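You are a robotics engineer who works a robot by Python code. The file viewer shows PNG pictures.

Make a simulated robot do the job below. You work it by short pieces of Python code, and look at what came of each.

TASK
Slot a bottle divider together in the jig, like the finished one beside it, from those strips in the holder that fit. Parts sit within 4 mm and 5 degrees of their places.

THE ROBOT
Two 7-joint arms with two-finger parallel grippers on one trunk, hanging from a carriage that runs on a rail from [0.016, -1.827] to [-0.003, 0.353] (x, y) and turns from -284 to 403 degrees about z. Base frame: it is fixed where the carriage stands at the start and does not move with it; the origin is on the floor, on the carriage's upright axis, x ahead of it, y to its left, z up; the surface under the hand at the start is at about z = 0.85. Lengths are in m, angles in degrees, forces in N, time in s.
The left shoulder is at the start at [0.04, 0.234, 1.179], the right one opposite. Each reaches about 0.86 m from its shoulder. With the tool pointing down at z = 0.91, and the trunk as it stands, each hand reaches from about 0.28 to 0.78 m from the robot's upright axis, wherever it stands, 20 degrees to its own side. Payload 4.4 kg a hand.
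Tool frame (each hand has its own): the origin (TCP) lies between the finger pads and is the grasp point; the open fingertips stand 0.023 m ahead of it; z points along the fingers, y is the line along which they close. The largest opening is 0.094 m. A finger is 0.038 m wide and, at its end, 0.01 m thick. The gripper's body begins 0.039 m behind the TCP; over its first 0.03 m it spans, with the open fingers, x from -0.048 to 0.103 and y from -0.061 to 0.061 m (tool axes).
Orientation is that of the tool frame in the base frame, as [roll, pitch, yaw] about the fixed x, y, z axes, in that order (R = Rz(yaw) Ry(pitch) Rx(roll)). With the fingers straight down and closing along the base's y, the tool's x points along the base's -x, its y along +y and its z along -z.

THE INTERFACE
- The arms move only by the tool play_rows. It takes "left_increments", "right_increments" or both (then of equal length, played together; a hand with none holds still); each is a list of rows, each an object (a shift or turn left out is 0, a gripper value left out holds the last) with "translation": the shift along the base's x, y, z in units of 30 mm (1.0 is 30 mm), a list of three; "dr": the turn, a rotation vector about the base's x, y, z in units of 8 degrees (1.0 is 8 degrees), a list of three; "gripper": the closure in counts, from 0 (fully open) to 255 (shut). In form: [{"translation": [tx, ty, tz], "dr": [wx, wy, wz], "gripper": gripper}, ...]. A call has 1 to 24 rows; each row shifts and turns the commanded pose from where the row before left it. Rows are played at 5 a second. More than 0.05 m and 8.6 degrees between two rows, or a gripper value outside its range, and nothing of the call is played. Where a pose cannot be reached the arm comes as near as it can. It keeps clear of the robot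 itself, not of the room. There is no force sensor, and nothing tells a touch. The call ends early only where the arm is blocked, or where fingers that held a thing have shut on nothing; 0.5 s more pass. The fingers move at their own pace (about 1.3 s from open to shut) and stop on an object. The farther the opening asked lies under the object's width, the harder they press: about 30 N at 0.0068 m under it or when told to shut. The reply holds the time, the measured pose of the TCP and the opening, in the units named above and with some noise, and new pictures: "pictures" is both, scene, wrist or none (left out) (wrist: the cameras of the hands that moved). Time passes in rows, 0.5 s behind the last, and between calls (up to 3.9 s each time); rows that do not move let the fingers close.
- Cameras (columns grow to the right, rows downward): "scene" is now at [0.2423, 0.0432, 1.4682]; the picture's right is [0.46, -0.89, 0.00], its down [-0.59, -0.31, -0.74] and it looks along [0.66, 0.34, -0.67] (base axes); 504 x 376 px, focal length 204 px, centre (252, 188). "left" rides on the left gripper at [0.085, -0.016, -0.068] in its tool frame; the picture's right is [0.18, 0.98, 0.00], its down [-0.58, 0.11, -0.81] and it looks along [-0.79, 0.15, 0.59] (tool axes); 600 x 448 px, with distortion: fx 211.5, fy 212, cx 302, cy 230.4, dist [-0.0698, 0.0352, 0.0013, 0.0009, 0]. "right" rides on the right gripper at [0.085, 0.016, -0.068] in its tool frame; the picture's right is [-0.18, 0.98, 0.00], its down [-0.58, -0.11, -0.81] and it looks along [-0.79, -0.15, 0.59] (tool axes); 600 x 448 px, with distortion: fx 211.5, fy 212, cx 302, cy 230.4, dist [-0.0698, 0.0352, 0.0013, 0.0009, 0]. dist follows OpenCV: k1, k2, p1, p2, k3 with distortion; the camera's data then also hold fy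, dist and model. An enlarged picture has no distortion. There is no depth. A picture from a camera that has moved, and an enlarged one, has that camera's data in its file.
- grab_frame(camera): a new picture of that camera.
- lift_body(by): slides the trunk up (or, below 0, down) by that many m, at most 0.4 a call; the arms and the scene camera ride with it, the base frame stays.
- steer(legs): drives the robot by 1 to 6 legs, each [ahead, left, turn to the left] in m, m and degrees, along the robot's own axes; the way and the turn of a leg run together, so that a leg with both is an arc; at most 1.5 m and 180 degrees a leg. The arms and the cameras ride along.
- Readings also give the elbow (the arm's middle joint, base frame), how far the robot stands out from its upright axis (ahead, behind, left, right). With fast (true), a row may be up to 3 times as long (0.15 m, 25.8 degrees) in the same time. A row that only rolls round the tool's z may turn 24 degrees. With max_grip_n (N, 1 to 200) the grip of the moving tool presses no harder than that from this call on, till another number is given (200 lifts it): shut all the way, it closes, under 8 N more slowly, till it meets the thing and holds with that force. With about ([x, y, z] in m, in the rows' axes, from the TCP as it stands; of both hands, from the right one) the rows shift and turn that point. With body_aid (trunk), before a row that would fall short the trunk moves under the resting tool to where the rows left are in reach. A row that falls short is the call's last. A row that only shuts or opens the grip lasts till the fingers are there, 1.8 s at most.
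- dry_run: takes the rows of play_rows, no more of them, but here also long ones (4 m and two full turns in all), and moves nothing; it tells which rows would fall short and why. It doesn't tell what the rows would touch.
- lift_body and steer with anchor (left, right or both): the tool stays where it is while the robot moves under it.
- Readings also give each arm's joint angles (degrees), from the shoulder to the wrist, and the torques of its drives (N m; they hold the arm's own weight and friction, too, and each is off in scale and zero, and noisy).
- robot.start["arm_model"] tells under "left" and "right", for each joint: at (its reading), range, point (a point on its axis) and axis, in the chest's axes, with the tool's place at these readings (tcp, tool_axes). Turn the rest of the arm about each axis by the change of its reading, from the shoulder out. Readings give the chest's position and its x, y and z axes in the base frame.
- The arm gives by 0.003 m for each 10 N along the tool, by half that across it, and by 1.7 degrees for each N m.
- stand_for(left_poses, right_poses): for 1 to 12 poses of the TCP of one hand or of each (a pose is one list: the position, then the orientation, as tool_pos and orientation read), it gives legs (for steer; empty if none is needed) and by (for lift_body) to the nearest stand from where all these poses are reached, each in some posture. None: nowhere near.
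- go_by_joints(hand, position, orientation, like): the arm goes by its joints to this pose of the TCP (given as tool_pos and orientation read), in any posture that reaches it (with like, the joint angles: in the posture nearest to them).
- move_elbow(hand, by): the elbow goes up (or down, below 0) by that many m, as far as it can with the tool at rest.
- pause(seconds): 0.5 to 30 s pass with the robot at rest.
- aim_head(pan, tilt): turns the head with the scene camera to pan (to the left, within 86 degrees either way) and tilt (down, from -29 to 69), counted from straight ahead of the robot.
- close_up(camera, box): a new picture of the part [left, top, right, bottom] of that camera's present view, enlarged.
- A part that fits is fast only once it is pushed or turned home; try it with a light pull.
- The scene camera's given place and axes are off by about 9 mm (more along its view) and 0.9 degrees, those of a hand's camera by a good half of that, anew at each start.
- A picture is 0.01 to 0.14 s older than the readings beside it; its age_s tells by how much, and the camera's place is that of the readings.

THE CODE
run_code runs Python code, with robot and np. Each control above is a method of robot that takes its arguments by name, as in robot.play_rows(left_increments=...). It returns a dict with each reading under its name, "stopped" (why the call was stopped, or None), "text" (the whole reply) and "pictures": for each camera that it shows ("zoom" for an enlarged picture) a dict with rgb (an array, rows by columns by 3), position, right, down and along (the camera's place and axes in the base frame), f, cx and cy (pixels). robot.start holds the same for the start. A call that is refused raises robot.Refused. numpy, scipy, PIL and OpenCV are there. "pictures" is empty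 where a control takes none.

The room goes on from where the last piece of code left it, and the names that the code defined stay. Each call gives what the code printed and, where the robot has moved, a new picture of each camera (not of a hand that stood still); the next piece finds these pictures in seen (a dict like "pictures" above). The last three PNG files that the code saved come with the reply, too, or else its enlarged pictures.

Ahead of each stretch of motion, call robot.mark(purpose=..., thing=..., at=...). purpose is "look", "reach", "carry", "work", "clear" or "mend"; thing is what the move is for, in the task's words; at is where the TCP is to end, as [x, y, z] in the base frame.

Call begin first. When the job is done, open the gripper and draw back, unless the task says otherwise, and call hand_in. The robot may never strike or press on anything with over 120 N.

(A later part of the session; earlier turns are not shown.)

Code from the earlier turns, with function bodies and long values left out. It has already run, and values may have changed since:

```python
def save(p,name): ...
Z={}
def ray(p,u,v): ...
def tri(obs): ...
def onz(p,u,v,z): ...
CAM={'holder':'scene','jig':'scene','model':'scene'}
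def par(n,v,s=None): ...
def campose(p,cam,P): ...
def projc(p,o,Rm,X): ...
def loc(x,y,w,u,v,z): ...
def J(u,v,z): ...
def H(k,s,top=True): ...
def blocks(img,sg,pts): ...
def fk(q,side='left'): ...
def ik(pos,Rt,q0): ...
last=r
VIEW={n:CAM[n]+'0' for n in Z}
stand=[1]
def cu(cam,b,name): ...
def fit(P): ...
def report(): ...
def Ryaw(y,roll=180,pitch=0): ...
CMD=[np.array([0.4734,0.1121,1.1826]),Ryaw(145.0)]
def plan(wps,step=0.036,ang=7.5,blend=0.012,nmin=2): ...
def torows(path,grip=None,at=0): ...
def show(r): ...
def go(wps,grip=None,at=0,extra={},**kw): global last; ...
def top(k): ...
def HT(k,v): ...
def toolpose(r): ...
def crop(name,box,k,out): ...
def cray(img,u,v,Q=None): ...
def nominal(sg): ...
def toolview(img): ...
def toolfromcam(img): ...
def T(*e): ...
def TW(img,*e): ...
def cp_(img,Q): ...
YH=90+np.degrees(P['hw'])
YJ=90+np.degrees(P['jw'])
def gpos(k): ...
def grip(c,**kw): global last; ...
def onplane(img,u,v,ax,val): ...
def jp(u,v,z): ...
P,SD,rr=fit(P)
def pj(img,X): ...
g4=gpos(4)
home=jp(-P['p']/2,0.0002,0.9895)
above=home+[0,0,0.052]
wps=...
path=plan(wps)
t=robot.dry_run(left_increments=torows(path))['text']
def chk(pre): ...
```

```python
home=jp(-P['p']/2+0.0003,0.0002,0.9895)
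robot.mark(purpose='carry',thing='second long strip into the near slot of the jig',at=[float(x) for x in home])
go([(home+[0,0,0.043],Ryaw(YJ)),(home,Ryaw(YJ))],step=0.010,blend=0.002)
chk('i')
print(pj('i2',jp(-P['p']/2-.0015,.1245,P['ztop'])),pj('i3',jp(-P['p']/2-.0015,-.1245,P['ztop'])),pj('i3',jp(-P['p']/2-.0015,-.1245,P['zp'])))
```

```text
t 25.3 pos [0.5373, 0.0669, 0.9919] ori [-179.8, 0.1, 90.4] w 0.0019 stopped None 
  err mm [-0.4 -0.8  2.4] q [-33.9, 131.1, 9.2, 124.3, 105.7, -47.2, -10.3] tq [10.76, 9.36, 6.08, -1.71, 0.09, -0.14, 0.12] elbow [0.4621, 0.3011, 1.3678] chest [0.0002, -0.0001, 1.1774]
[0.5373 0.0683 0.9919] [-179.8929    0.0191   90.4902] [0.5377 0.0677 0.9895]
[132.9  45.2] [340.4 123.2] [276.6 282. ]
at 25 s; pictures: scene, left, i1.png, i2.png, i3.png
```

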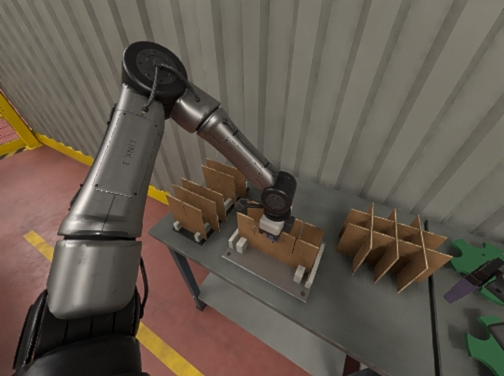

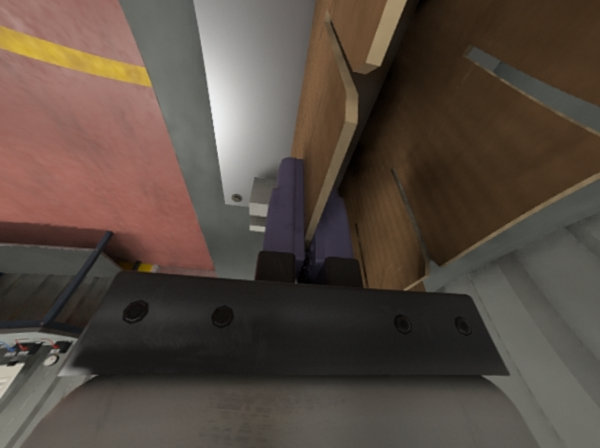

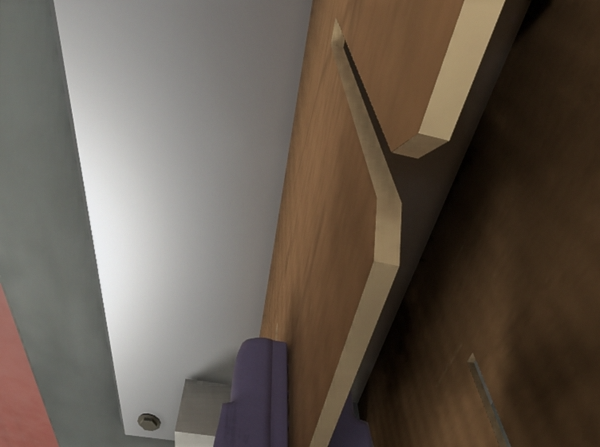

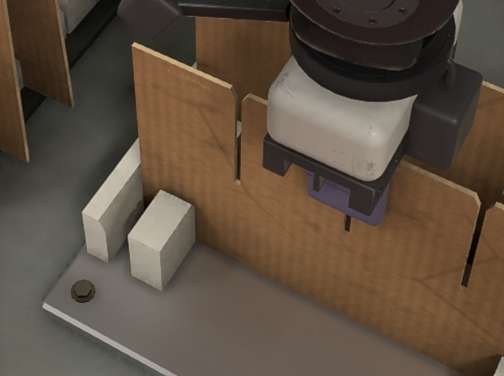

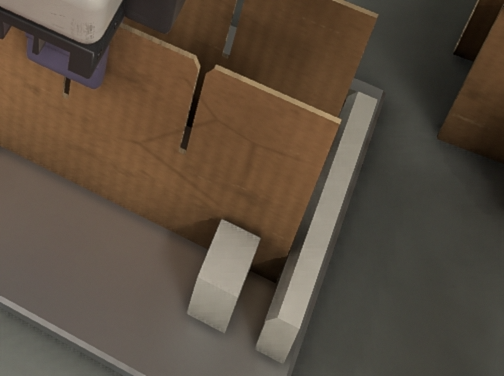

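```python
for img,px,k in [('f0',(155,130),3),('f0',(182,268),3),('c1',(153,128),6),('b1',(213,116),6),('b1',(215,340),6)]:
    c=gpos(k);print(k,onplane(img,*px,0,c[0]+0.0005)-[c[0],c[1],P['zp']])
c=gpos(2);print(2,onplane('a5',229,233,0,c[0])-[c[0],c[1],P['zp']],onplane('h2',141,138,0,c[0])-[c[0],c[1],P['zp']])
robot.mark(purpose='clear',thing='second long strip',at=[float(x) for x in home])
grip(178)
g2=gpos(2);print(g2)
robot.mark(purpose='reach',thing='first cross strip in the holder',at=[float(x) for x in g2])
go([(home+[0,0,0.07],Ryaw(YJ)),(g2+[0,0,0.07],Ryaw(YH)),(g2,Ryaw(YH))])
cu('left',[170,0,450,290],'j0')
assert last['stopped'] is None and np.linalg.norm(np.array(last['left_tool_pos'])-g2)<0.004
grip(255)
cu('left',[170,0,450,210],'j1');cu('scene',[225,190,335,272],'j2')
print(toolfromcam('j1')[0],toolfromcam('j1')[1].as_euler('xyz',degrees=True),CMD[0])
```

```text
3 [0.0005 0.0308 0.0745]
3 [ 0.0005 -0.0361  0.0586]
6 [0.0005 0.0313 0.075 ]
6 [0.0005 0.0314 0.0766]
6 [ 0.0005 -0.0324  0.073 ]
2 [ 0.     -0.0366  0.0777] [0.     0.0311 0.0739]
t 26.3 pos [0.5378, 0.0676, 0.9899] ori [-179.8, 0.1, 90.4] w 0.0281 stopped None 
  err mm [ 0.1 -0.1  0.4] q [-34.1, 131.1, 9.1, 124.2, 105.6, -47.1, -10.3] tq [12.66, 9.3, 5.96, -1.44, 0.03, 0.02, 0.05] elbow [0.4621, 0.3011, 1.3678] chest [0.0, -0.0002, 1.1774]
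[0.5305 0.3674 0.991 ]
t 29.5 pos [0.5309, 0.369, 0.9921] ori [-179.8, 0.1, 90.4] w 0.0281 stopped None 
  err mm [0.4 1.6 1.1] q [27.4, 124.1, -63.2, 118.2, 107.2, -51.0, -58.2] tq [0.54, 15.61, 7.19, -1.44, -0.04, 0.09, 0.06] elbow [0.2956, 0.477, 1.3515] chest [-0.0007, 0.0003, 1.1783]
t 30.5 pos [0.5309, 0.3688, 0.9924] ori [-179.8, 0.1, 90.4] w 0.0021 stopped None 
  err mm [0.4 1.4 1.4] q [27.4, 124.2, -63.1, 118.2, 107.1, -51.0, -58.2] tq [1.58, 14.92, 6.74, -2.22, -0.01, 0.02, 0.09] elbow [0.2947, 0.4746, 1.3507] chest [-0.0007, 0.0004, 1.1783]
[0.5303 0.3685 0.9919] [-179.8578    0.0636   90.5125] [0.5305 0.3674 0.991 ]
at 31 s; pictures: scene, left, j0.png, j1.png, j2.png
```

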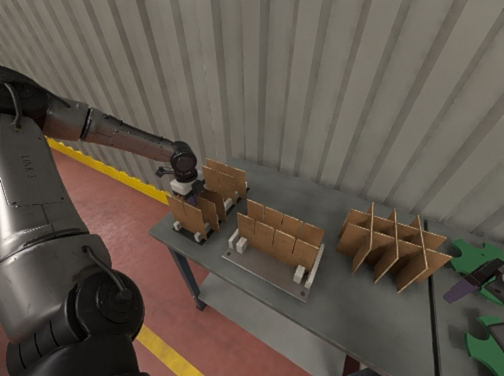

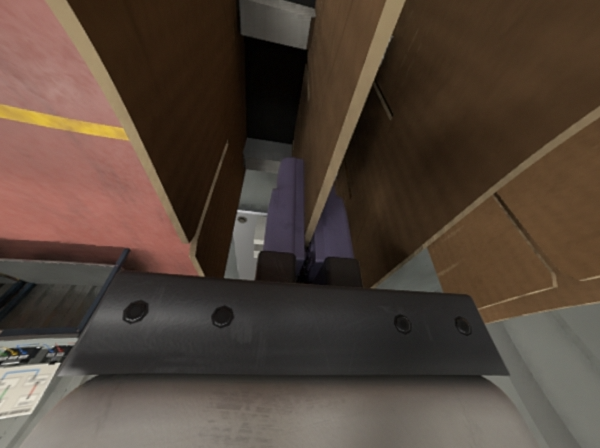

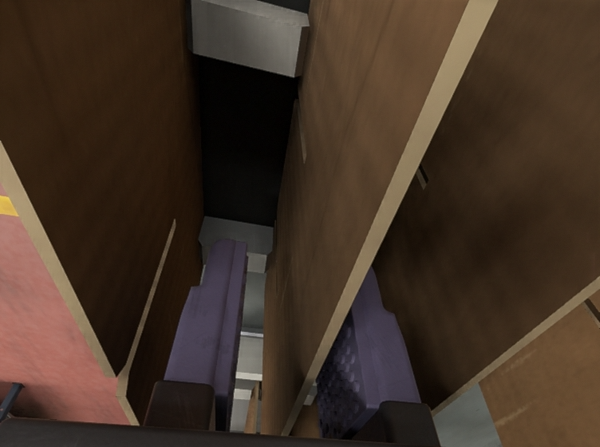

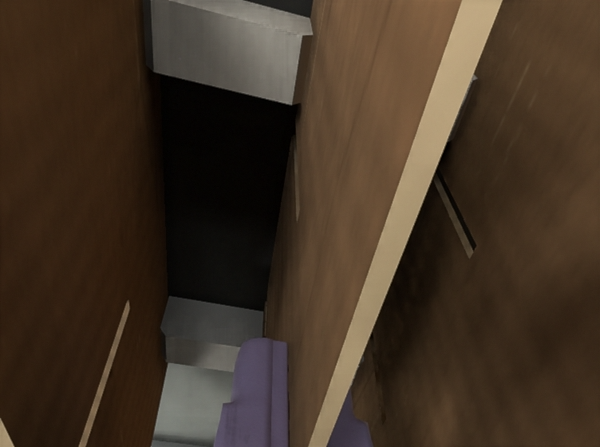

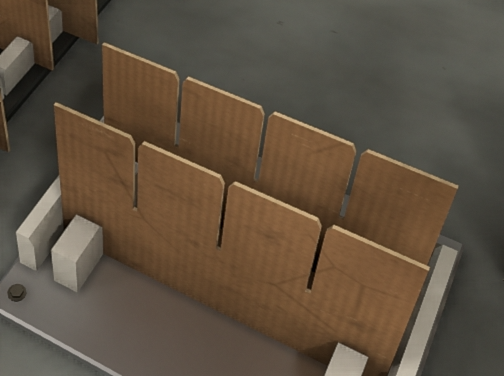

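```python
def tojig(X):
    d=np.array(X)-[P['jx'],P['jy'],0];w=P['jw'];return np.array([d[0]*np.cos(w)+d[1]*np.sin(w),-d[0]*np.sin(w)+d[1]*np.cos(w),d[2]])
cu('scene',[228,193,312,256],'k1');cu('scene',[262,205,346,268],'k2')
for px in [(55,103),(128,135),(143,142),(219,175),(234,182),(317,218),(333,226),(429,266),(103,44),(173,71),(187,77),(259,106),(273,112),(351,144),(367,150),(459,185)]:
    print(px,tojig(onplane('j2',*px,2,P['ztop'])))
YC=np.degrees(P['jw'])
def crosspath(g,v,du=0.):
    ab=jp(du,v,0.9915+0.149+0.008)
    return ab,[(g+[0,0,0.08],Ryaw(YH)),(g+[0,-0.035,0.178],Ryaw(YH)),(ab+[0,0.012,0.021],Ryaw(YC)),(ab,Ryaw(YC))]
ab,wps=crosspath(g2,0.,0.001)
path=plan(wps);print(np.array([np.r_[p,q.as_euler('xyz',degrees=True)[2]] for p,q in path]))
print(robot.dry_run(left_increments=torows(path)+[{'translation':[0,0,-2.7]}]*2)['text'])
```

```text
(55, 103) [-0.0322  0.125   1.009 ]
(128, 135) [-0.0321  0.0699  1.009 ]
(143, 142) [-0.0324  0.0589  1.009 ]
(219, 175) [-0.0321  0.006   1.009 ]
(234, 182) [-0.0323 -0.0042  1.009 ]
(317, 218) [-0.032  -0.0574  1.009 ]
(333, 226) [-0.0326 -0.0676  1.009 ]
(429, 266) [-0.0311 -0.1238  1.009 ]
(103, 44) [0.0306 0.1252 1.009 ]
(173, 71) [0.0317 0.0704 1.009 ]
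(187, 77) [0.0315 0.0596 1.009 ]
(259, 106) [0.0315 0.0068 1.009 ]
(273, 112) [ 0.0313 -0.0032  1.009 ]
(351, 144) [ 0.0309 -0.0565  1.009 ]
(367, 150) [ 0.0312 -0.0668  1.009 ]
(459, 185) [ 0.0329 -0.1242  1.009 ]
[[ 0.5305  0.3674  1.005  90.6953]
 [ 0.5305  0.3674  1.0329 90.6953]
 [ 0.5305  0.3663  1.0675 90.6953]
 [ 0.5305  0.3568  1.1007 90.6953]
 [ 0.5305  0.3451  1.1335 90.6953]
 [ 0.5308  0.3325  1.1631 90.6953]
 [ 0.5334  0.3137  1.1691 84.0277]
 [ 0.5366  0.2934  1.1691 76.7674]
 [ 0.5397  0.2731  1.1692 69.5071]
 [ 0.5429  0.2527  1.1692 62.2468]
 [ 0.5461  0.2324  1.1692 54.9865]
 [ 0.5492  0.2121  1.1693 47.7262]
 [ 0.5524  0.1917  1.1693 40.4659]
 [ 0.5556  0.1714  1.1693 33.2056]
 [ 0.5587  0.1511  1.1694 25.9453]
 [ 0.5619  0.1308  1.1694 18.685 ]
 [ 0.5651  0.1104  1.1694 11.4246]
 [ 0.5682  0.0901  1.1692  4.1643]
 [ 0.5697  0.0748  1.1595  0.4909]
 [ 0.5699  0.0678  1.1485  0.4909]]
every row is in reach
at 31 s; pictures: scene, k1.png, k2.png
```

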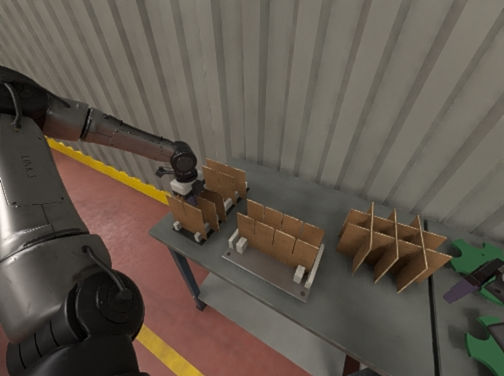

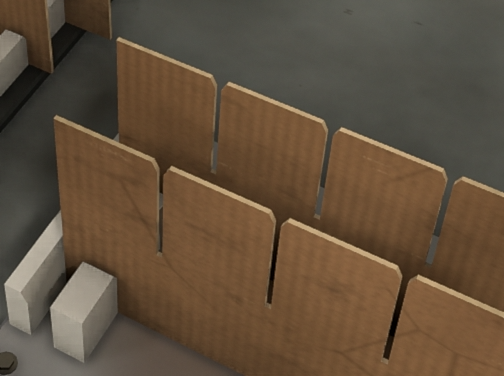

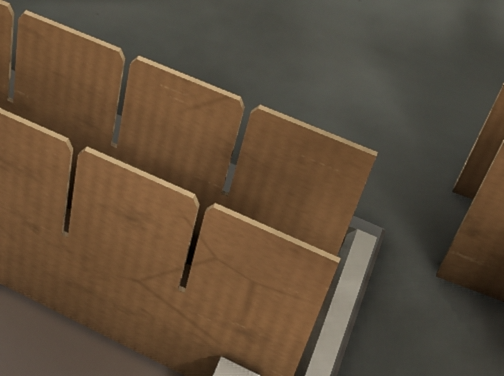

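```python
ab,wps=crosspath(g2,0.0004,0.0008)
robot.mark(purpose='carry',thing='first cross strip to the middle slots',at=[float(x) for x in ab])
go(wps)
def chk2(pre,b2=[245,175,329,238]):
    cu('left',[200,0,400,150],pre+'1');cu('scene',b2,pre+'2')
    print(toolfromcam(pre+'1')[0],toolfromcam(pre+'1')[1].as_euler('xyz',degrees=True),CMD[0])
chk2('m')
```

```text
t 35.0 pos [0.5689, 0.0698, 1.1476] ori [-179.8, 0.0, 0.5] w 0.0021 stopped None 
  err mm [-0.8  1.6 -0.9] q [-19.7, 125.9, 20.4, 114.2, 120.1, -74.4, -111.8] tq [11.32, 10.1, 7.42, -3.57, -0.06, 0.14, 0.0] elbow [0.4239, 0.3493, 1.386] chest [-0.0007, 0.0003, 1.178]
[0.5683 0.0683 1.1476] [-179.7983   -0.0715    0.4719] [0.5697 0.0682 1.1485]
at 35 s; pictures: scene, left, m1.png, m2.png
```

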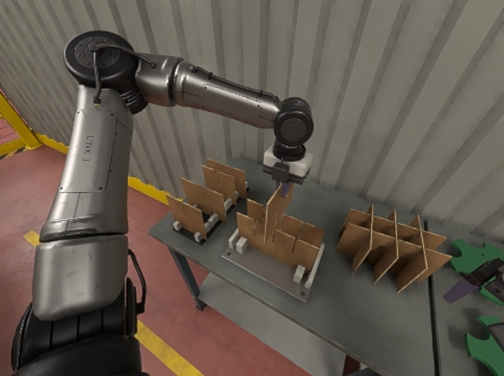

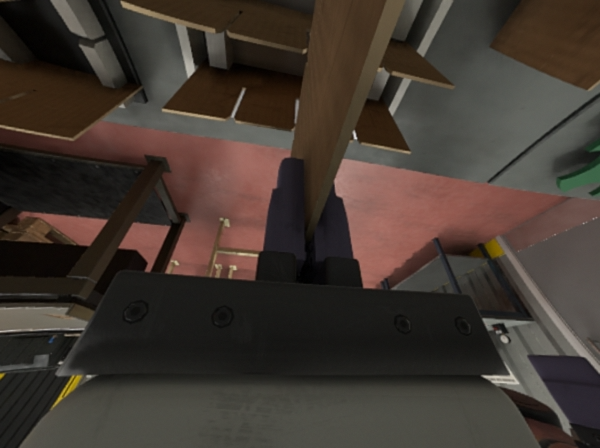

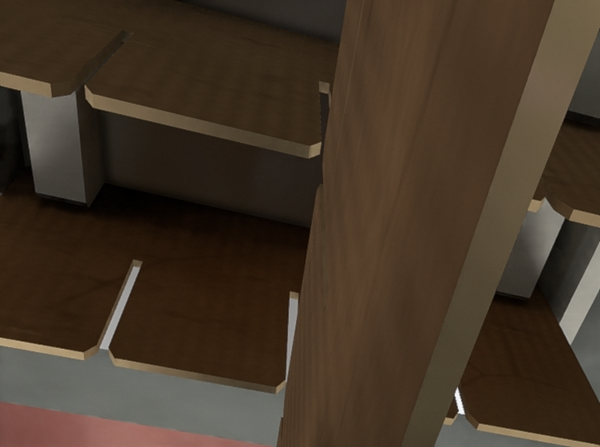

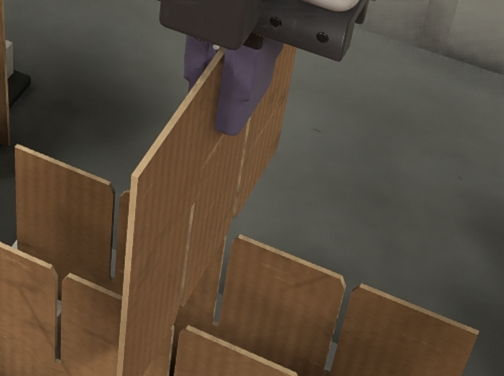

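```python
toolview('m1')
for px in [(50,88),(91,101),(308,150),(531,205),(570,214),(84,355),(114,362),(276,389),(452,420),(477,427)]:
    print(px,onplane('Tm1',*px,2,0.1388),tojig(onplane('m1',*px,2,1.009)))
for px in [(347,0),(324,150),(318,190),(283,420)]: print('lower edge',onplane('Tm1',*px,2,0.1317))
print('near top corner',tojig(onplane('m2',134,178,2,1.1478+.0173)),'far bottom',tojig(onplane('m2',280,147,2,1.1478-.1317)))
cu('left',[270,10,370,85],'m3');cu('scene',[245,205,315,257],'m4')
```

```text
(50, 88) [ 0.0319 -0.0674  0.1388] [0.0315 0.0685 1.009 ]
(91, 101) [ 0.0313 -0.0581  0.1388] [0.0309 0.0591 1.009 ]
(308, 150) [ 0.0317 -0.0047  0.1388] [0.0314 0.0058 1.009 ]
(531, 205) [0.0313 0.0565 0.1388] [ 0.031  -0.0554  1.009 ]
(570, 214) [0.0313 0.0679 0.1388] [ 0.031  -0.0667  1.009 ]
(84, 355) [-0.0316 -0.0667  0.1388] [-0.0319  0.0678  1.009 ]
(114, 362) [-0.0321 -0.0574  0.1388] [-0.0325  0.0584  1.009 ]
(276, 389) [-0.0316 -0.0041  0.1388] [-0.0319  0.0051  1.009 ]
(452, 420) [-0.0315  0.0587  0.1388] [-0.0317 -0.0575  1.009 ]
(477, 427) [-0.0325  0.0685  0.1388] [-0.0326 -0.0673  1.009 ]
lower edge [ 0.0589 -0.0013  0.1317]
lower edge [ 0.034  -0.0012  0.1317]
lower edge [ 0.026  -0.0011  0.1317]
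lower edge [-0.038  -0.0006  0.1317]
near top corner [-0.0958  0.0009  1.1651] far bottom [ 0.093  -0.001   1.0161]
at 35 s; pictures: m3.png, m4.png
```

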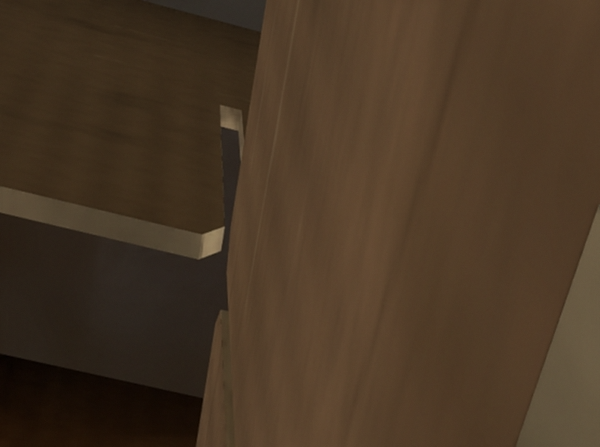

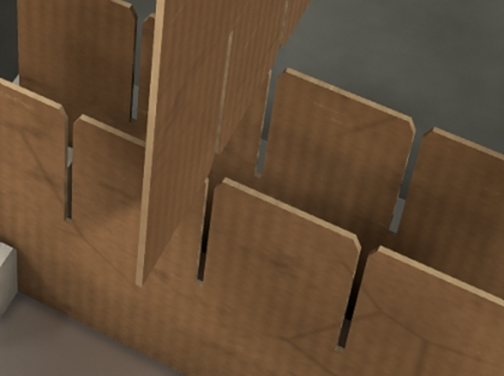

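```python
home=jp(0.0011,0.0004,0.9915)
robot.mark(purpose='work',thing='first cross strip into the middle slots',at=[float(x) for x in home])
go([(home+[0,0,0.06],Ryaw(YC))],step=0.012)
chk2('n',[240,195,324,258])
```

```text
t 37.3 pos [0.5695, 0.0686, 1.0514] ori [-179.8, 0.0, 0.6] w 0.0021 stopped None 
  err mm [-0.5  0.4 -0.1] q [-29.6, 124.8, 16.9, 118.1, 110.7, -62.3, -107.2] tq [11.44, 9.75, 7.57, -2.18, -0.01, 0.02, 0.05] elbow [0.452, 0.336, 1.3566] chest [-0.0007, 0.0004, 1.1781]
[0.5697 0.0691 1.0507] [-179.8051    0.0863    0.582 ] [0.57   0.0682 1.0515]
at 37 s; pictures: scene, left, n1.png, n2.png
```

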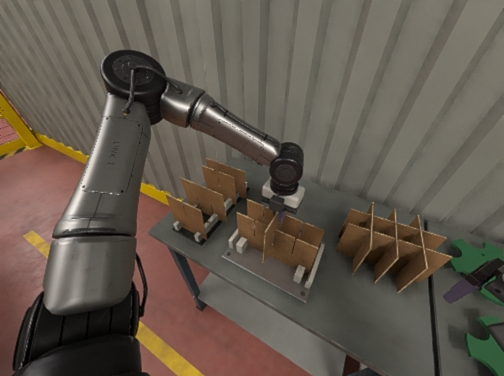

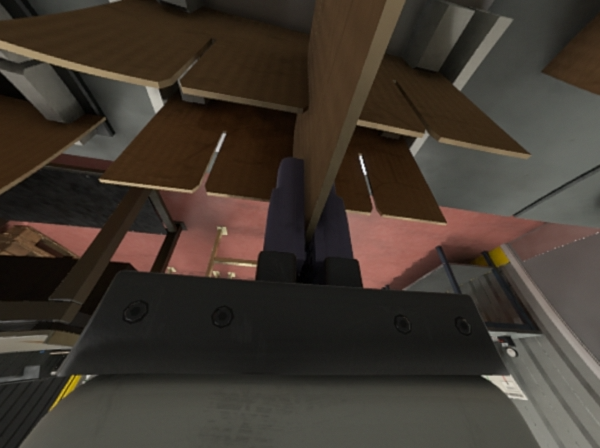

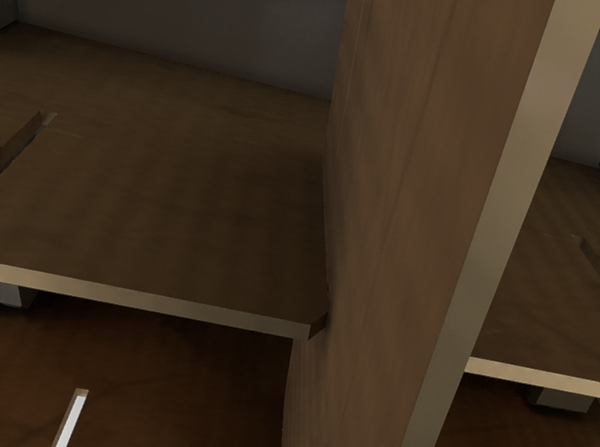

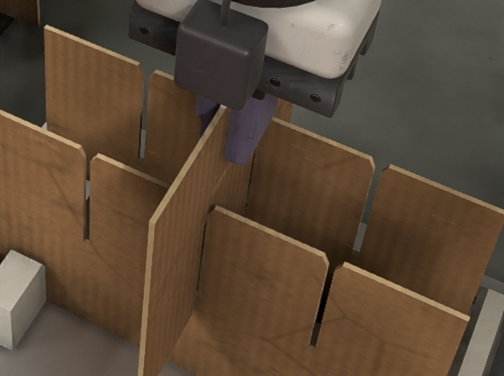

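```python
go([(home+[0,0,-0.004],Ryaw(YC))],step=0.012)
cu('left',[200,60,440,240],'o1');cu('scene',[235,205,319,268],'o2')
print(toolfromcam('o1')[0],toolfromcam('o1')[1].as_euler('xyz',degrees=True),CMD[0])
print(pj('o2',jp(-.0935,0,1.009)),pj('o2',jp(-.0935,0,.86)))
```

```text
t 39.0 pos [0.5685, 0.0689, 0.991] ori [-179.7, 0.1, 0.6] w 0.0021 stopped None 
  err mm [-1.5  0.7  3.5] q [-38.4, 125.3, 16.4, 118.3, 104.4, -54.8, -103.7] tq [9.08, 8.54, 4.78, -2.38, -0.45, 0.4, 0.11] elbow [0.4727, 0.3199, 1.3347] chest [-0.0004, 0.0007, 1.1784]
[0.5699 0.0692 0.9918] [-179.8068    0.0777    0.6207] [0.57   0.0682 0.9875]
[180.  244.8] [167.5 404.4]
at 39 s; pictures: scene, left, o1.png, o2.png
```

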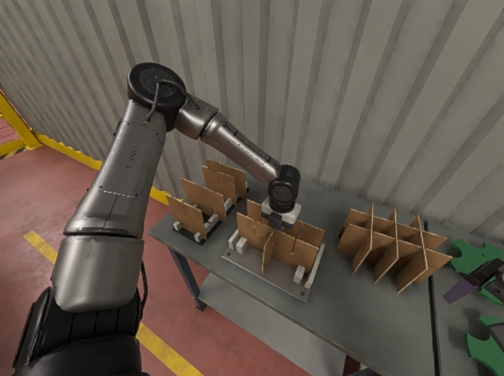

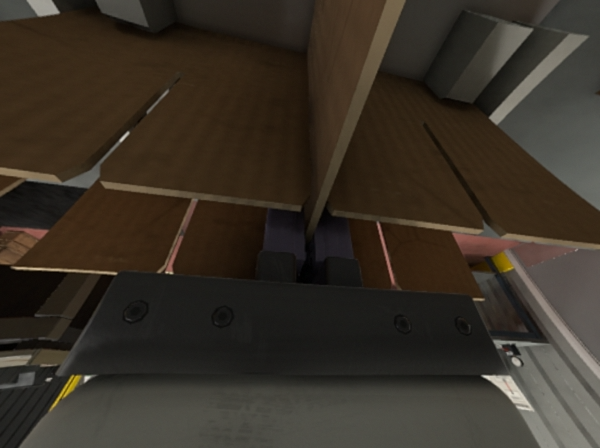

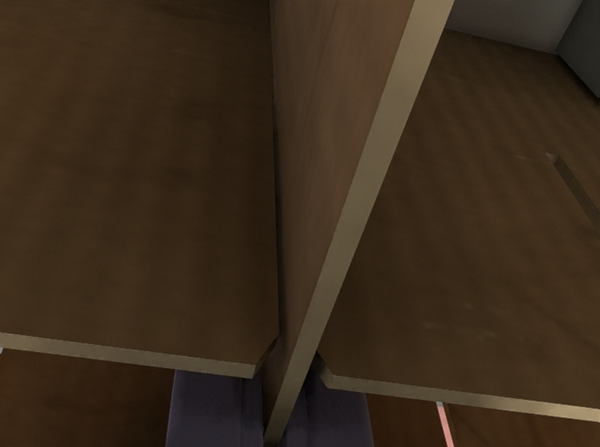

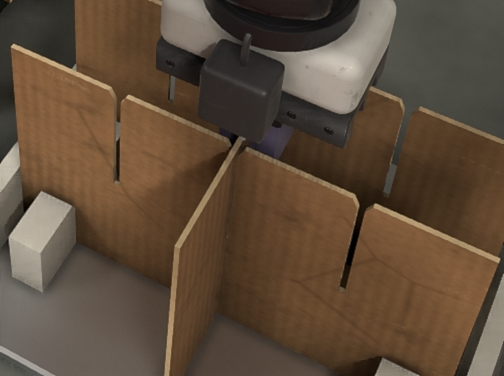

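```python
toolview('o1');Z['o0']=seen['left'];CAM['o0']='left';VIEW['o0']=VIEW['o1'];toolview('o0')
for z in (-0.0165,-0.0175):
    print(z,[onplane('To0',*px,2,z) for px in [(55,175),(102,185),(302,208),(330,213),(483,231),(500,238)]])
for px,y in [((414,0),-.0015),((456,0),.0015),((300,325),-.0015),((322,325),.0015)]: print(onplane('To1',*px,2,-0.0170),onplane('To1',*px,2,-0.018))
toolview('i1')
for px in [(463,0),(503,0),(374,261),(398,265),(418,133),(448,141)]: print('long',onplane('Ti1',*px,2,-0.0173))
cu('scene',[250,215,300,280],'o3')
```

```text
-0.0165 [array([ 0.0308, -0.0696, -0.0165]), array([ 0.0293, -0.0601, -0.0165]), array([ 0.0295, -0.0045, -0.0165]), array([ 0.0288,  0.0044, -0.0165]), array([ 0.0296,  0.0609, -0.0165]), array([ 0.027 ,  0.0711, -0.0165])]
-0.0175 [array([ 0.0319, -0.0683, -0.0175]), array([ 0.0304, -0.059 , -0.0175]), array([ 0.0306, -0.0047, -0.0175]), array([ 0.03  ,  0.004 , -0.0175]), array([ 0.0307,  0.0592, -0.0175]), array([ 0.0282,  0.0692, -0.0175])]
[ 0.0677 -0.0009 -0.017 ] [ 0.0679 -0.0012 -0.018 ]
[ 0.0681  0.0018 -0.017 ] [ 0.0683  0.0015 -0.018 ]
[ 0.0383 -0.0011 -0.017 ] [ 0.0392 -0.0014 -0.018 ]
[ 0.0388  0.0013 -0.017 ] [ 0.0397  0.0009 -0.018 ]
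long [ 0.0743 -0.0009 -0.0173]
long [ 0.0747  0.0016 -0.0173]
long [ 0.0574 -0.0008 -0.0173]
long [ 0.0574  0.0016 -0.0173]
long [ 0.0673 -0.0008 -0.0173]
long [ 0.0673  0.0017 -0.0173]
at 39 s; pictures: o3.png
```

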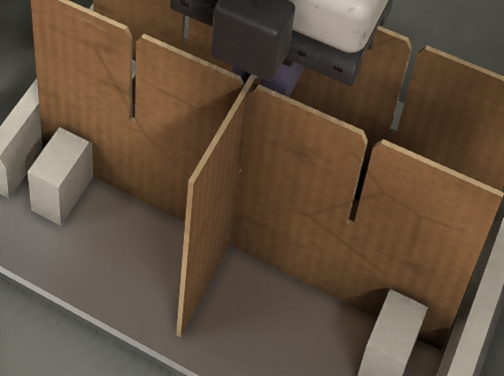

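```python
def release(thing):
    global last
    robot.mark(purpose='clear',thing=thing,at=[float(x) for x in CMD[0]+[0,0,0.003]])
    last=robot.play_rows(left_increments=[{'translation':[0,0,0.1]},{'gripper':178}]);CMD[0]=CMD[0]+[0,0,0.003];stand[0]+=1;show(last)
    assert last['left_gripper_width']>0.02
def fetch(k,thing,pre):
    g=gpos(k)+[0,-0.0007,0];print(g)
    robot.mark(purpose='reach',thing=thing,at=[float(x) for x in g])
    wps=[(CMD[0]+[0,0,0.072],CMD[1]),(g+[0,0,0.072],Ryaw(YH)),(g,Ryaw(YH))]
    t=robot.dry_run(left_increments=torows(plan(wps)))['text'];assert 'every row' in t,t
    go(wps)
    cu('left',[170,0,450,290],pre+'0')
    assert last['stopped'] is None and np.linalg.norm(np.array(last['left_tool_pos'])-g)<0.004
    grip(255)
    cu('left',[170,0,450,210],pre+'1');cu('scene',[225,190,345,280],pre+'2')
    print(toolfromcam(pre+'0')[0],toolfromcam(pre+'1')[0],toolfromcam(pre+'1')[1].as_euler('xyz',degrees=True),CMD[0])
    return g
release('first cross strip')
g3=fetch(3,'second cross strip in the holder','p')
```

```text
t 39.8 pos [0.5691, 0.068, 0.9911] ori [-180.0, -0.1, 0.5] w 0.0288 stopped None 
  err mm [-0.9 -0.2  0.6] q [-38.2, 125.0, 16.3, 118.3, 104.3, -54.7, -103.8] tq [12.87, 9.03, 7.06, -1.48, -0.01, 0.02, 0.06] elbow [0.4742, 0.3205, 1.3333] chest [-0.0006, 0.0004, 1.178]
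[0.5773 0.3672 0.991 ]
t 43.9 pos [0.5776, 0.3683, 0.9918] ori [-179.8, 0.0, 90.3] w 0.0288 stopped None 
  err mm [0.3 1.1 0.8] q [18.0, 120.9, -54.6, 109.5, 112.5, -51.7, -62.5] tq [3.25, 17.16, 6.71, -2.17, -0.06, -0.01, 0.06] elbow [0.3304, 0.4623, 1.3454] chest [-0.0007, 0.0004, 1.178]
t 45.1 pos [0.5775, 0.3681, 0.9916] ori [179.6, 0.1, 90.5] w 0.0017 stopped None 
  err mm [0.2 0.9 0.6] q [18.1, 121.1, -54.8, 109.9, 112.2, -51.1, -62.1] tq [2.91, 17.28, 6.28, -1.71, 0.01, -0.38, -0.01] elbow [0.3283, 0.4628, 1.3458] chest [-0.0005, 0.0003, 1.178]
[0.576  0.3673 0.9915] [0.5768 0.3677 0.992 ] [179.5776   0.0991  90.4943] [0.5773 0.3672 0.991 ]
at 45 s; pictures: scene, left, p0.png, p1.png, p2.png
```

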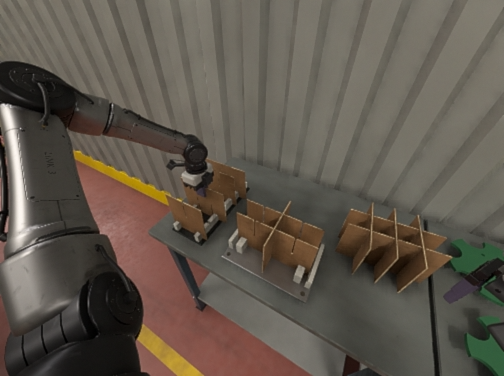

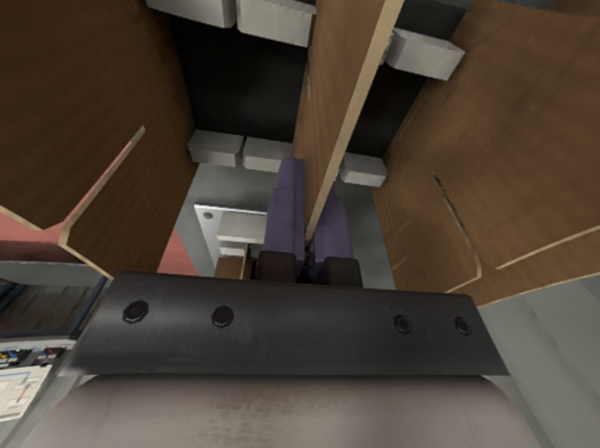

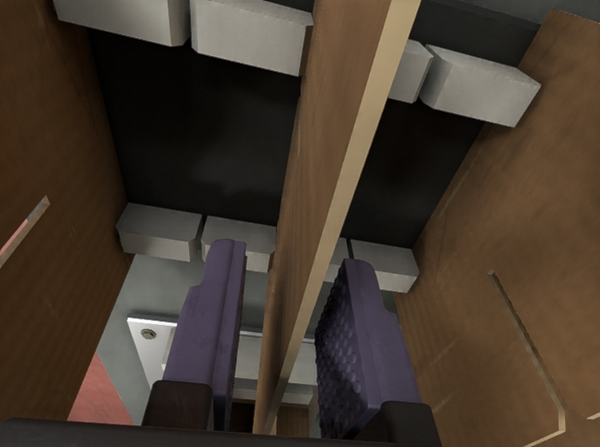

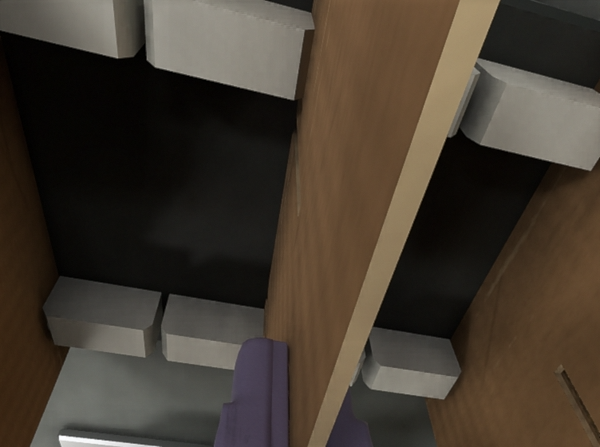

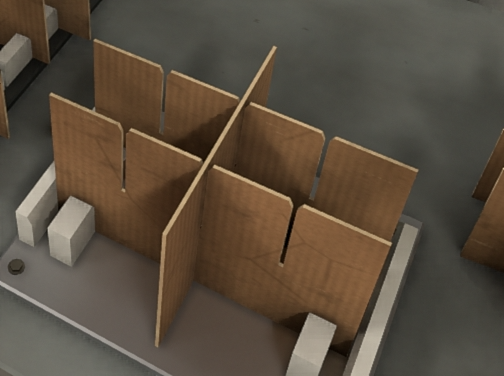

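```python
ab,wps=crosspath(g3,-P['p']+0.0003,0.0004)
t=robot.dry_run(left_increments=torows(plan(wps))+[{'translation':[0,0,-5.4]}])['text'];print(t);assert 'every row' in t
robot.mark(purpose='carry',thing='second cross strip to the right-hand slots',at=[float(x) for x in ab])
go(wps)
chk2('q',[258,200,350,269])
for u in (-1,1):
    for v in (-P['p']+P['m'],-P['m'],P['m']): print(u,round(v,4),pj('q1',jp(u*P['p']/2,v,1.009)))
```

```text
every row is in reach
t 49.5 pos [0.5701, 0.0047, 1.1479] ori [180.0, 0.1, 0.3] w 0.0017 stopped None 
  err mm [ 0.3 -0.4 -0.6] q [-28.4, 134.5, 26.9, 110.2, 124.5, -69.8, -109.2] tq [13.33, 7.85, 7.41, -4.07, 0.18, 0.02, 0.07] elbow [0.4398, 0.2922, 1.4059] chest [-0.0007, 0.0003, 1.1788]
[0.5691 0.0046 1.1486] [179.8877   0.1045   0.3108] [0.5698 0.0051 1.1485]
-1 -0.0581 [272.8 385.1]
-1 -0.0049 [110.7 357. ]
-1 0.0049 [ 79.4 351.6]
1 -0.0581 [305.3 146.8]
1 -0.0049 [88.7 96.4]
1 0.0049 [46.2 86.5]
at 50 s; pictures: scene, left, q1.png, q2.png
```

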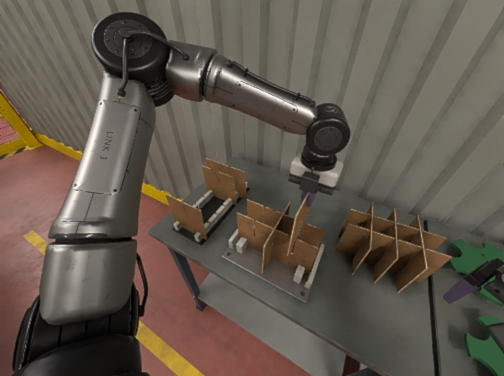

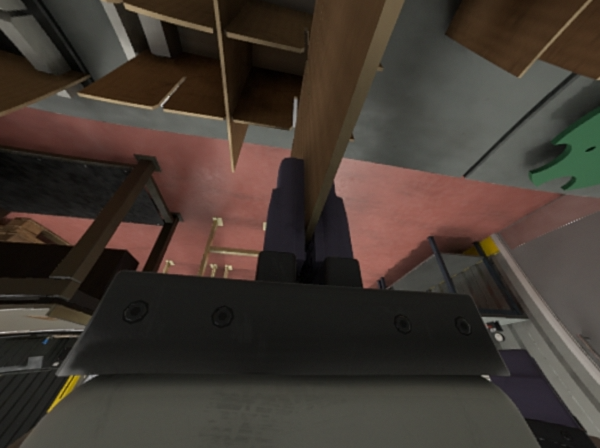

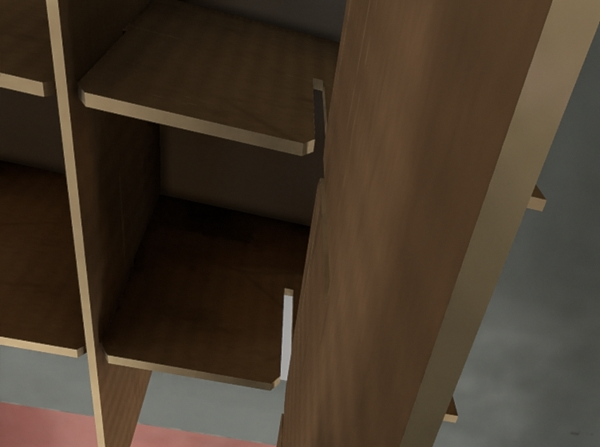

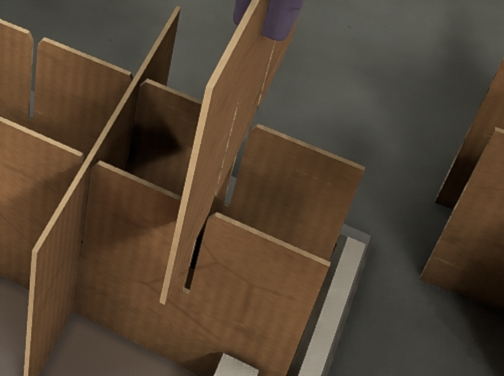

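```python
home=jp(0.0003,-P['p']+0.001,0.9915)
robot.mark(purpose='work',thing='second cross strip into the right-hand slots',at=[float(x) for x in home])
go([(home+[0,0,0.151],Ryaw(YC+0.1)),(home+[0,0,0.06],Ryaw(YC+0.1))],step=0.012,blend=0.002)
chk2('t',[258,210,350,279])
```

```text
t 52.1 pos [0.5687, 0.0053, 1.0501] ori [180.0, 0.1, 0.4] w 0.0017 stopped None 
  err mm [-1.  -0.5 -1.4] q [-38.2, 133.8, 24.0, 114.2, 115.2, -58.1, -104.1] tq [14.33, 6.83, 7.38, -2.37, 0.12, -0.08, 0.04] elbow [0.4707, 0.2725, 1.3747] chest [-0.0007, 0.0004, 1.1787]
[0.5687 0.007  1.0503] [-179.9709    0.1305    0.3805] [0.5697 0.0058 1.0515]
at 52 s; pictures: scene, left, t1.png, t2.png
```

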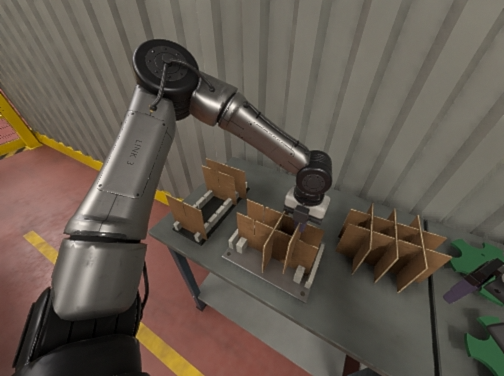

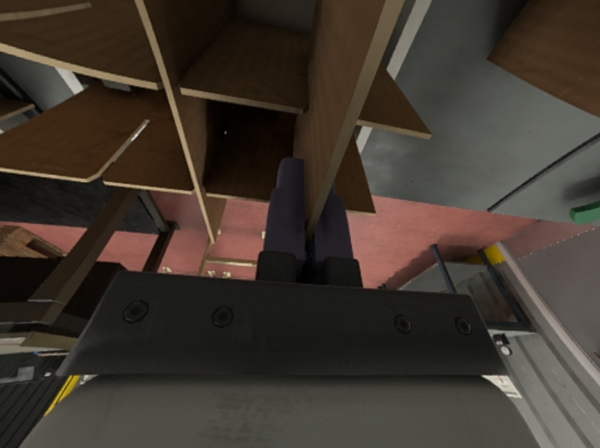

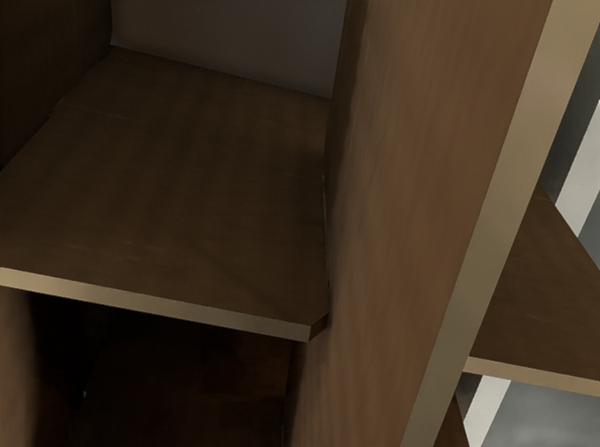

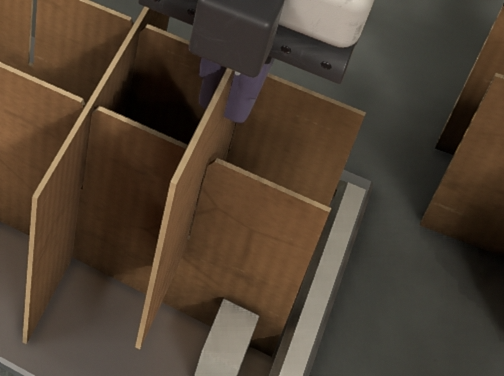

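```python
go([(home+[0,0,-0.004],Ryaw(YC+0.1))],step=0.012)
cu('left',[200,60,440,240],'u1');cu('scene',[258,220,350,289],'u2')
print(toolfromcam('u1')[0],toolfromcam('u1')[1].as_euler('xyz',degrees=True),CMD[0])
print(pj('u2',jp(-.0935,-P['p'],1.009)),pj('u2',jp(-.0935,-P['p'],.86)))
```

```text
t 53.8 pos [0.5695, 0.0058, 0.9915] ori [-179.9, 0.0, 0.4] w 0.0017 stopped None 
  err mm [-0.2 -0.   4. ] q [-45.0, 135.6, 22.0, 114.3, 110.3, -50.4, -101.0] tq [10.35, 6.22, 4.21, -2.22, -0.58, 0.47, 0.05] elbow [0.4892, 0.2531, 1.3517] chest [0.0017, 0.0002, 1.1793]
[0.5682 0.0055 0.9925] [179.9792   0.013    0.4184] [0.5697 0.0058 0.9875]
[162.  200.6] [130.  342.4]
at 54 s; pictures: scene, left, u1.png, u2.png
```

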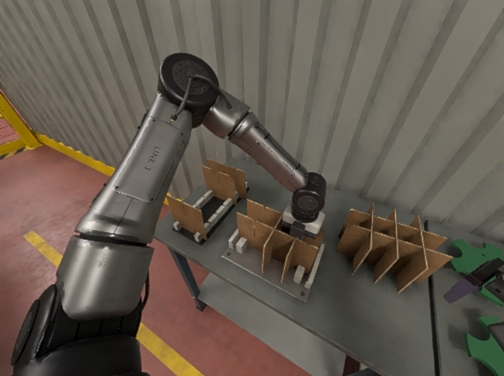

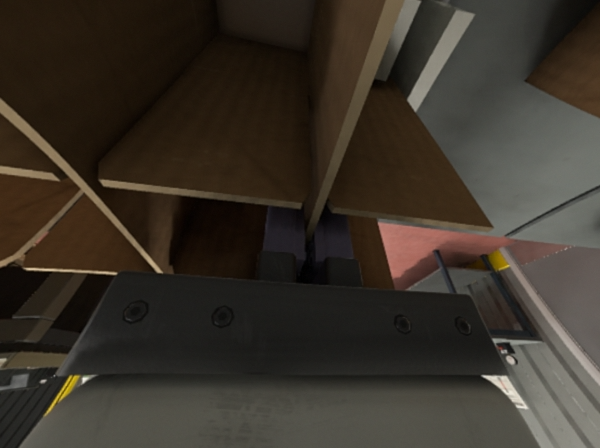

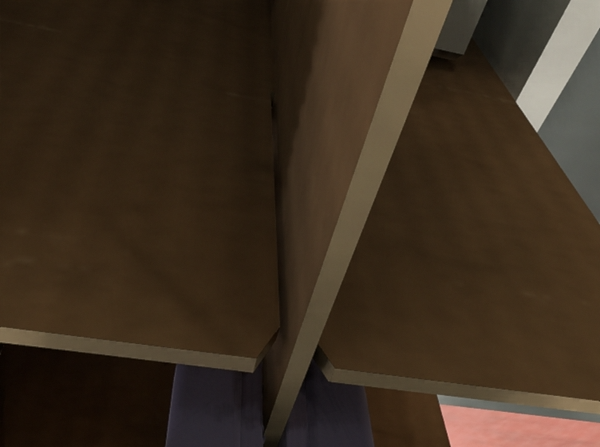

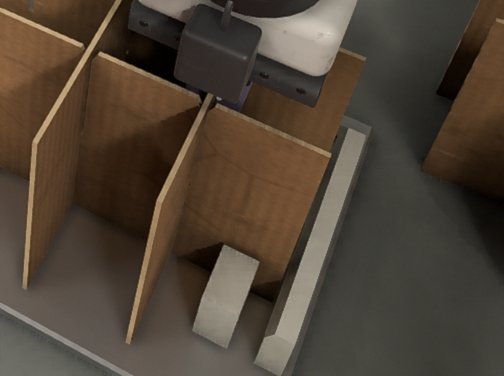

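```python
release('second cross strip')
g6=fetch(6,'third cross strip in the holder','v')
```

```text
t 54.8 pos [0.5702, 0.0058, 0.9891] ori [-179.9, 0.0, 0.3] w 0.0287 stopped None 
  err mm [ 0.5 -0.  -1.4] q [-45.2, 135.6, 21.9, 114.2, 110.1, -50.3, -101.0] tq [15.19, 7.0, 6.8, -2.11, 0.0, 0.05, 0.11] elbow [0.4897, 0.2493, 1.3494] chest [0.0012, 0.0001, 1.1789]
[0.7212 0.3687 0.991 ]
t 58.8 pos [0.7221, 0.3694, 0.9894] ori [-179.9, 0.3, 90.3] w 0.0287 stopped None 
  err mm [ 0.9  0.7 -1.6] q [-16.8, 108.1, -13.8, 76.4, 116.8, -65.6, -73.5] tq [8.52, 19.45, 7.11, -3.1, -0.01, 0.12, 0.07] elbow [0.4231, 0.4287, 1.2714] chest [-0.0005, 0.0, 1.1771]
t 60.2 pos [0.7218, 0.3695, 0.9904] ori [179.8, 0.4, 90.4] w 0.0021 stopped None 
  err mm [ 0.6  0.8 -0.6] q [-16.6, 108.1, -14.0, 76.5, 116.7, -65.3, -73.4] tq [8.3, 19.24, 7.11, -2.76, 0.14, -0.32, 0.08] elbow [0.4231, 0.4287, 1.2714] chest [-0.0001, 0.0001, 1.1771]
[0.7213 0.3684 0.9901] [0.7205 0.3692 0.9899] [179.7328   0.2709  90.4583] [0.7212 0.3687 0.991 ]
at 60 s; pictures: scene, left, v0.png, v1.png, v2.png
```

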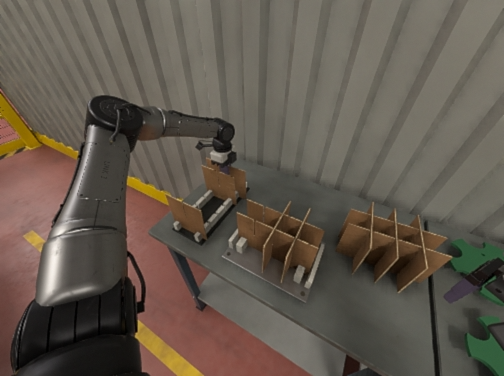

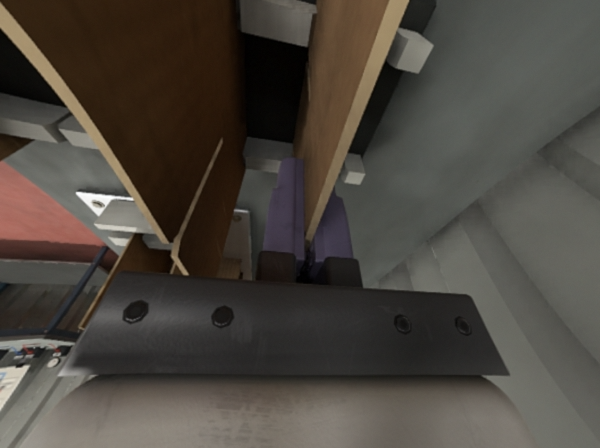

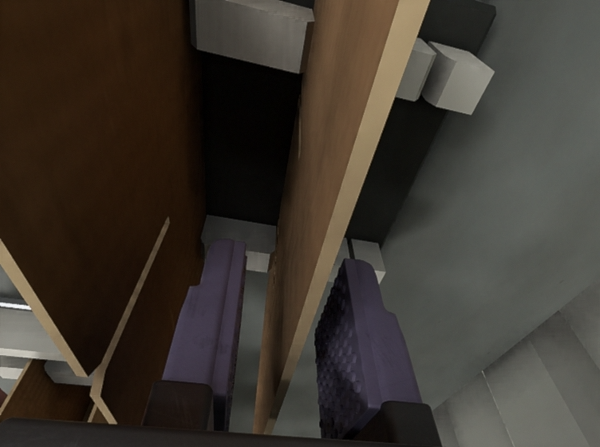

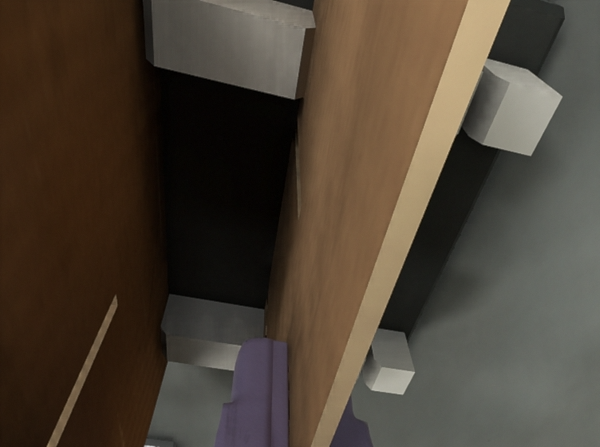

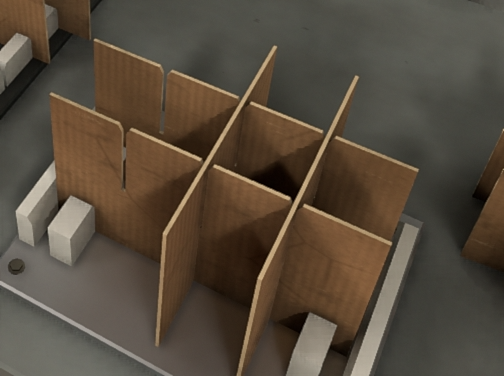

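```python
ab,wps=crosspath(g6,P['p']+0.0005,0.0003)
RC=Ryaw(YC,180,0.2)
wps[2]=(ab+[0.008,0.01,0.021],RC);wps[3]=(ab-[0,0,0.0015],RC)
t=robot.dry_run(left_increments=torows(plan(wps))+[{'translation':[0,0,-5.4]}])['text'];print(t);assert 'every row' in t
robot.mark(purpose='carry',thing='third cross strip to the left-hand slots',at=[float(x) for x in wps[3][0]])
go(wps)
chk2('w',[222,180,314,249])
```

```text
every row is in reach
t 65.2 pos [0.5683, 0.133, 1.1463] ori [-179.9, 0.6, 0.5] w 0.0021 stopped None 
  err mm [-0.3  1.7 -0.7] q [-6.1, 120.6, 6.8, 116.3, 118.1, -77.1, -117.9] tq [9.04, 12.73, 8.26, -3.63, 0.07, -0.05, -0.04] elbow [0.394, 0.4015, 1.3693] chest [-0.0004, 0.0001, 1.1774]
[0.5699 0.1331 1.146 ] [179.9081   0.5551   0.4482] [0.5686 0.1313 1.147 ]
at 65 s; pictures: scene, left, w1.png, w2.png
```

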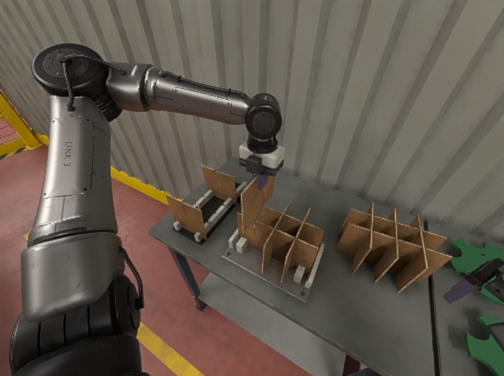

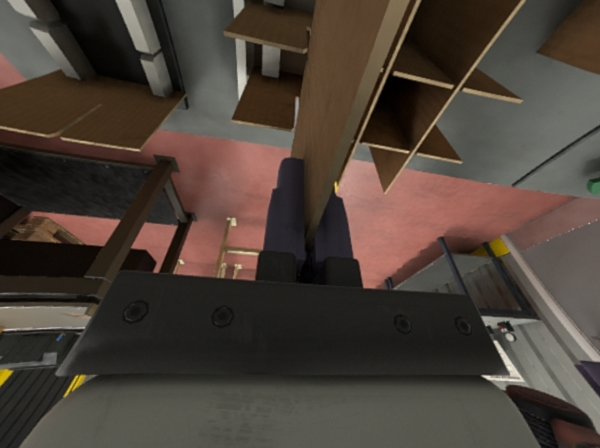

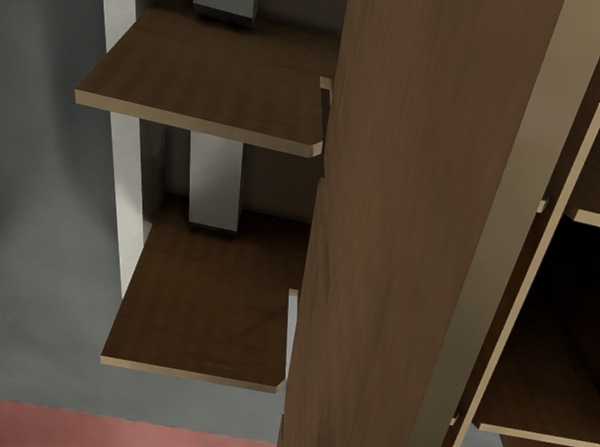

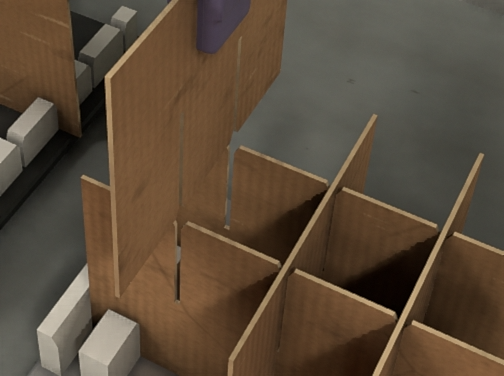

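```python
home=jp(-0.0002,P['p']+0.0001,0.9905);RC=Ryaw(YC,180,-0.05)
robot.mark(purpose='work',thing='third cross strip into the left-hand slots',at=[float(x) for x in home])
go([(home+[0,0,0.151],RC),(home+[0,0,0.06],RC)],step=0.012,blend=0.002)
chk2('x',[222,195,314,264])
```

```text
t 67.6 pos [0.5677, 0.1329, 1.0484] ori [179.8, -0.3, 0.0] w 0.0021 stopped None 
  err mm [-0.4  2.  -2.1] q [-15.9, 116.8, 3.8, 120.8, 106.6, -65.7, -112.9] tq [9.19, 12.67, 7.91, -1.71, 0.03, 0.04, 0.08] elbow [0.4227, 0.3951, 1.3355] chest [-0.0005, -0.0004, 1.1796]
[0.5667 0.1312 1.0493] [179.8237  -0.2344   0.0389] [0.5681 0.1309 1.0505]
at 68 s; pictures: scene, left, x1.png, x2.png
```

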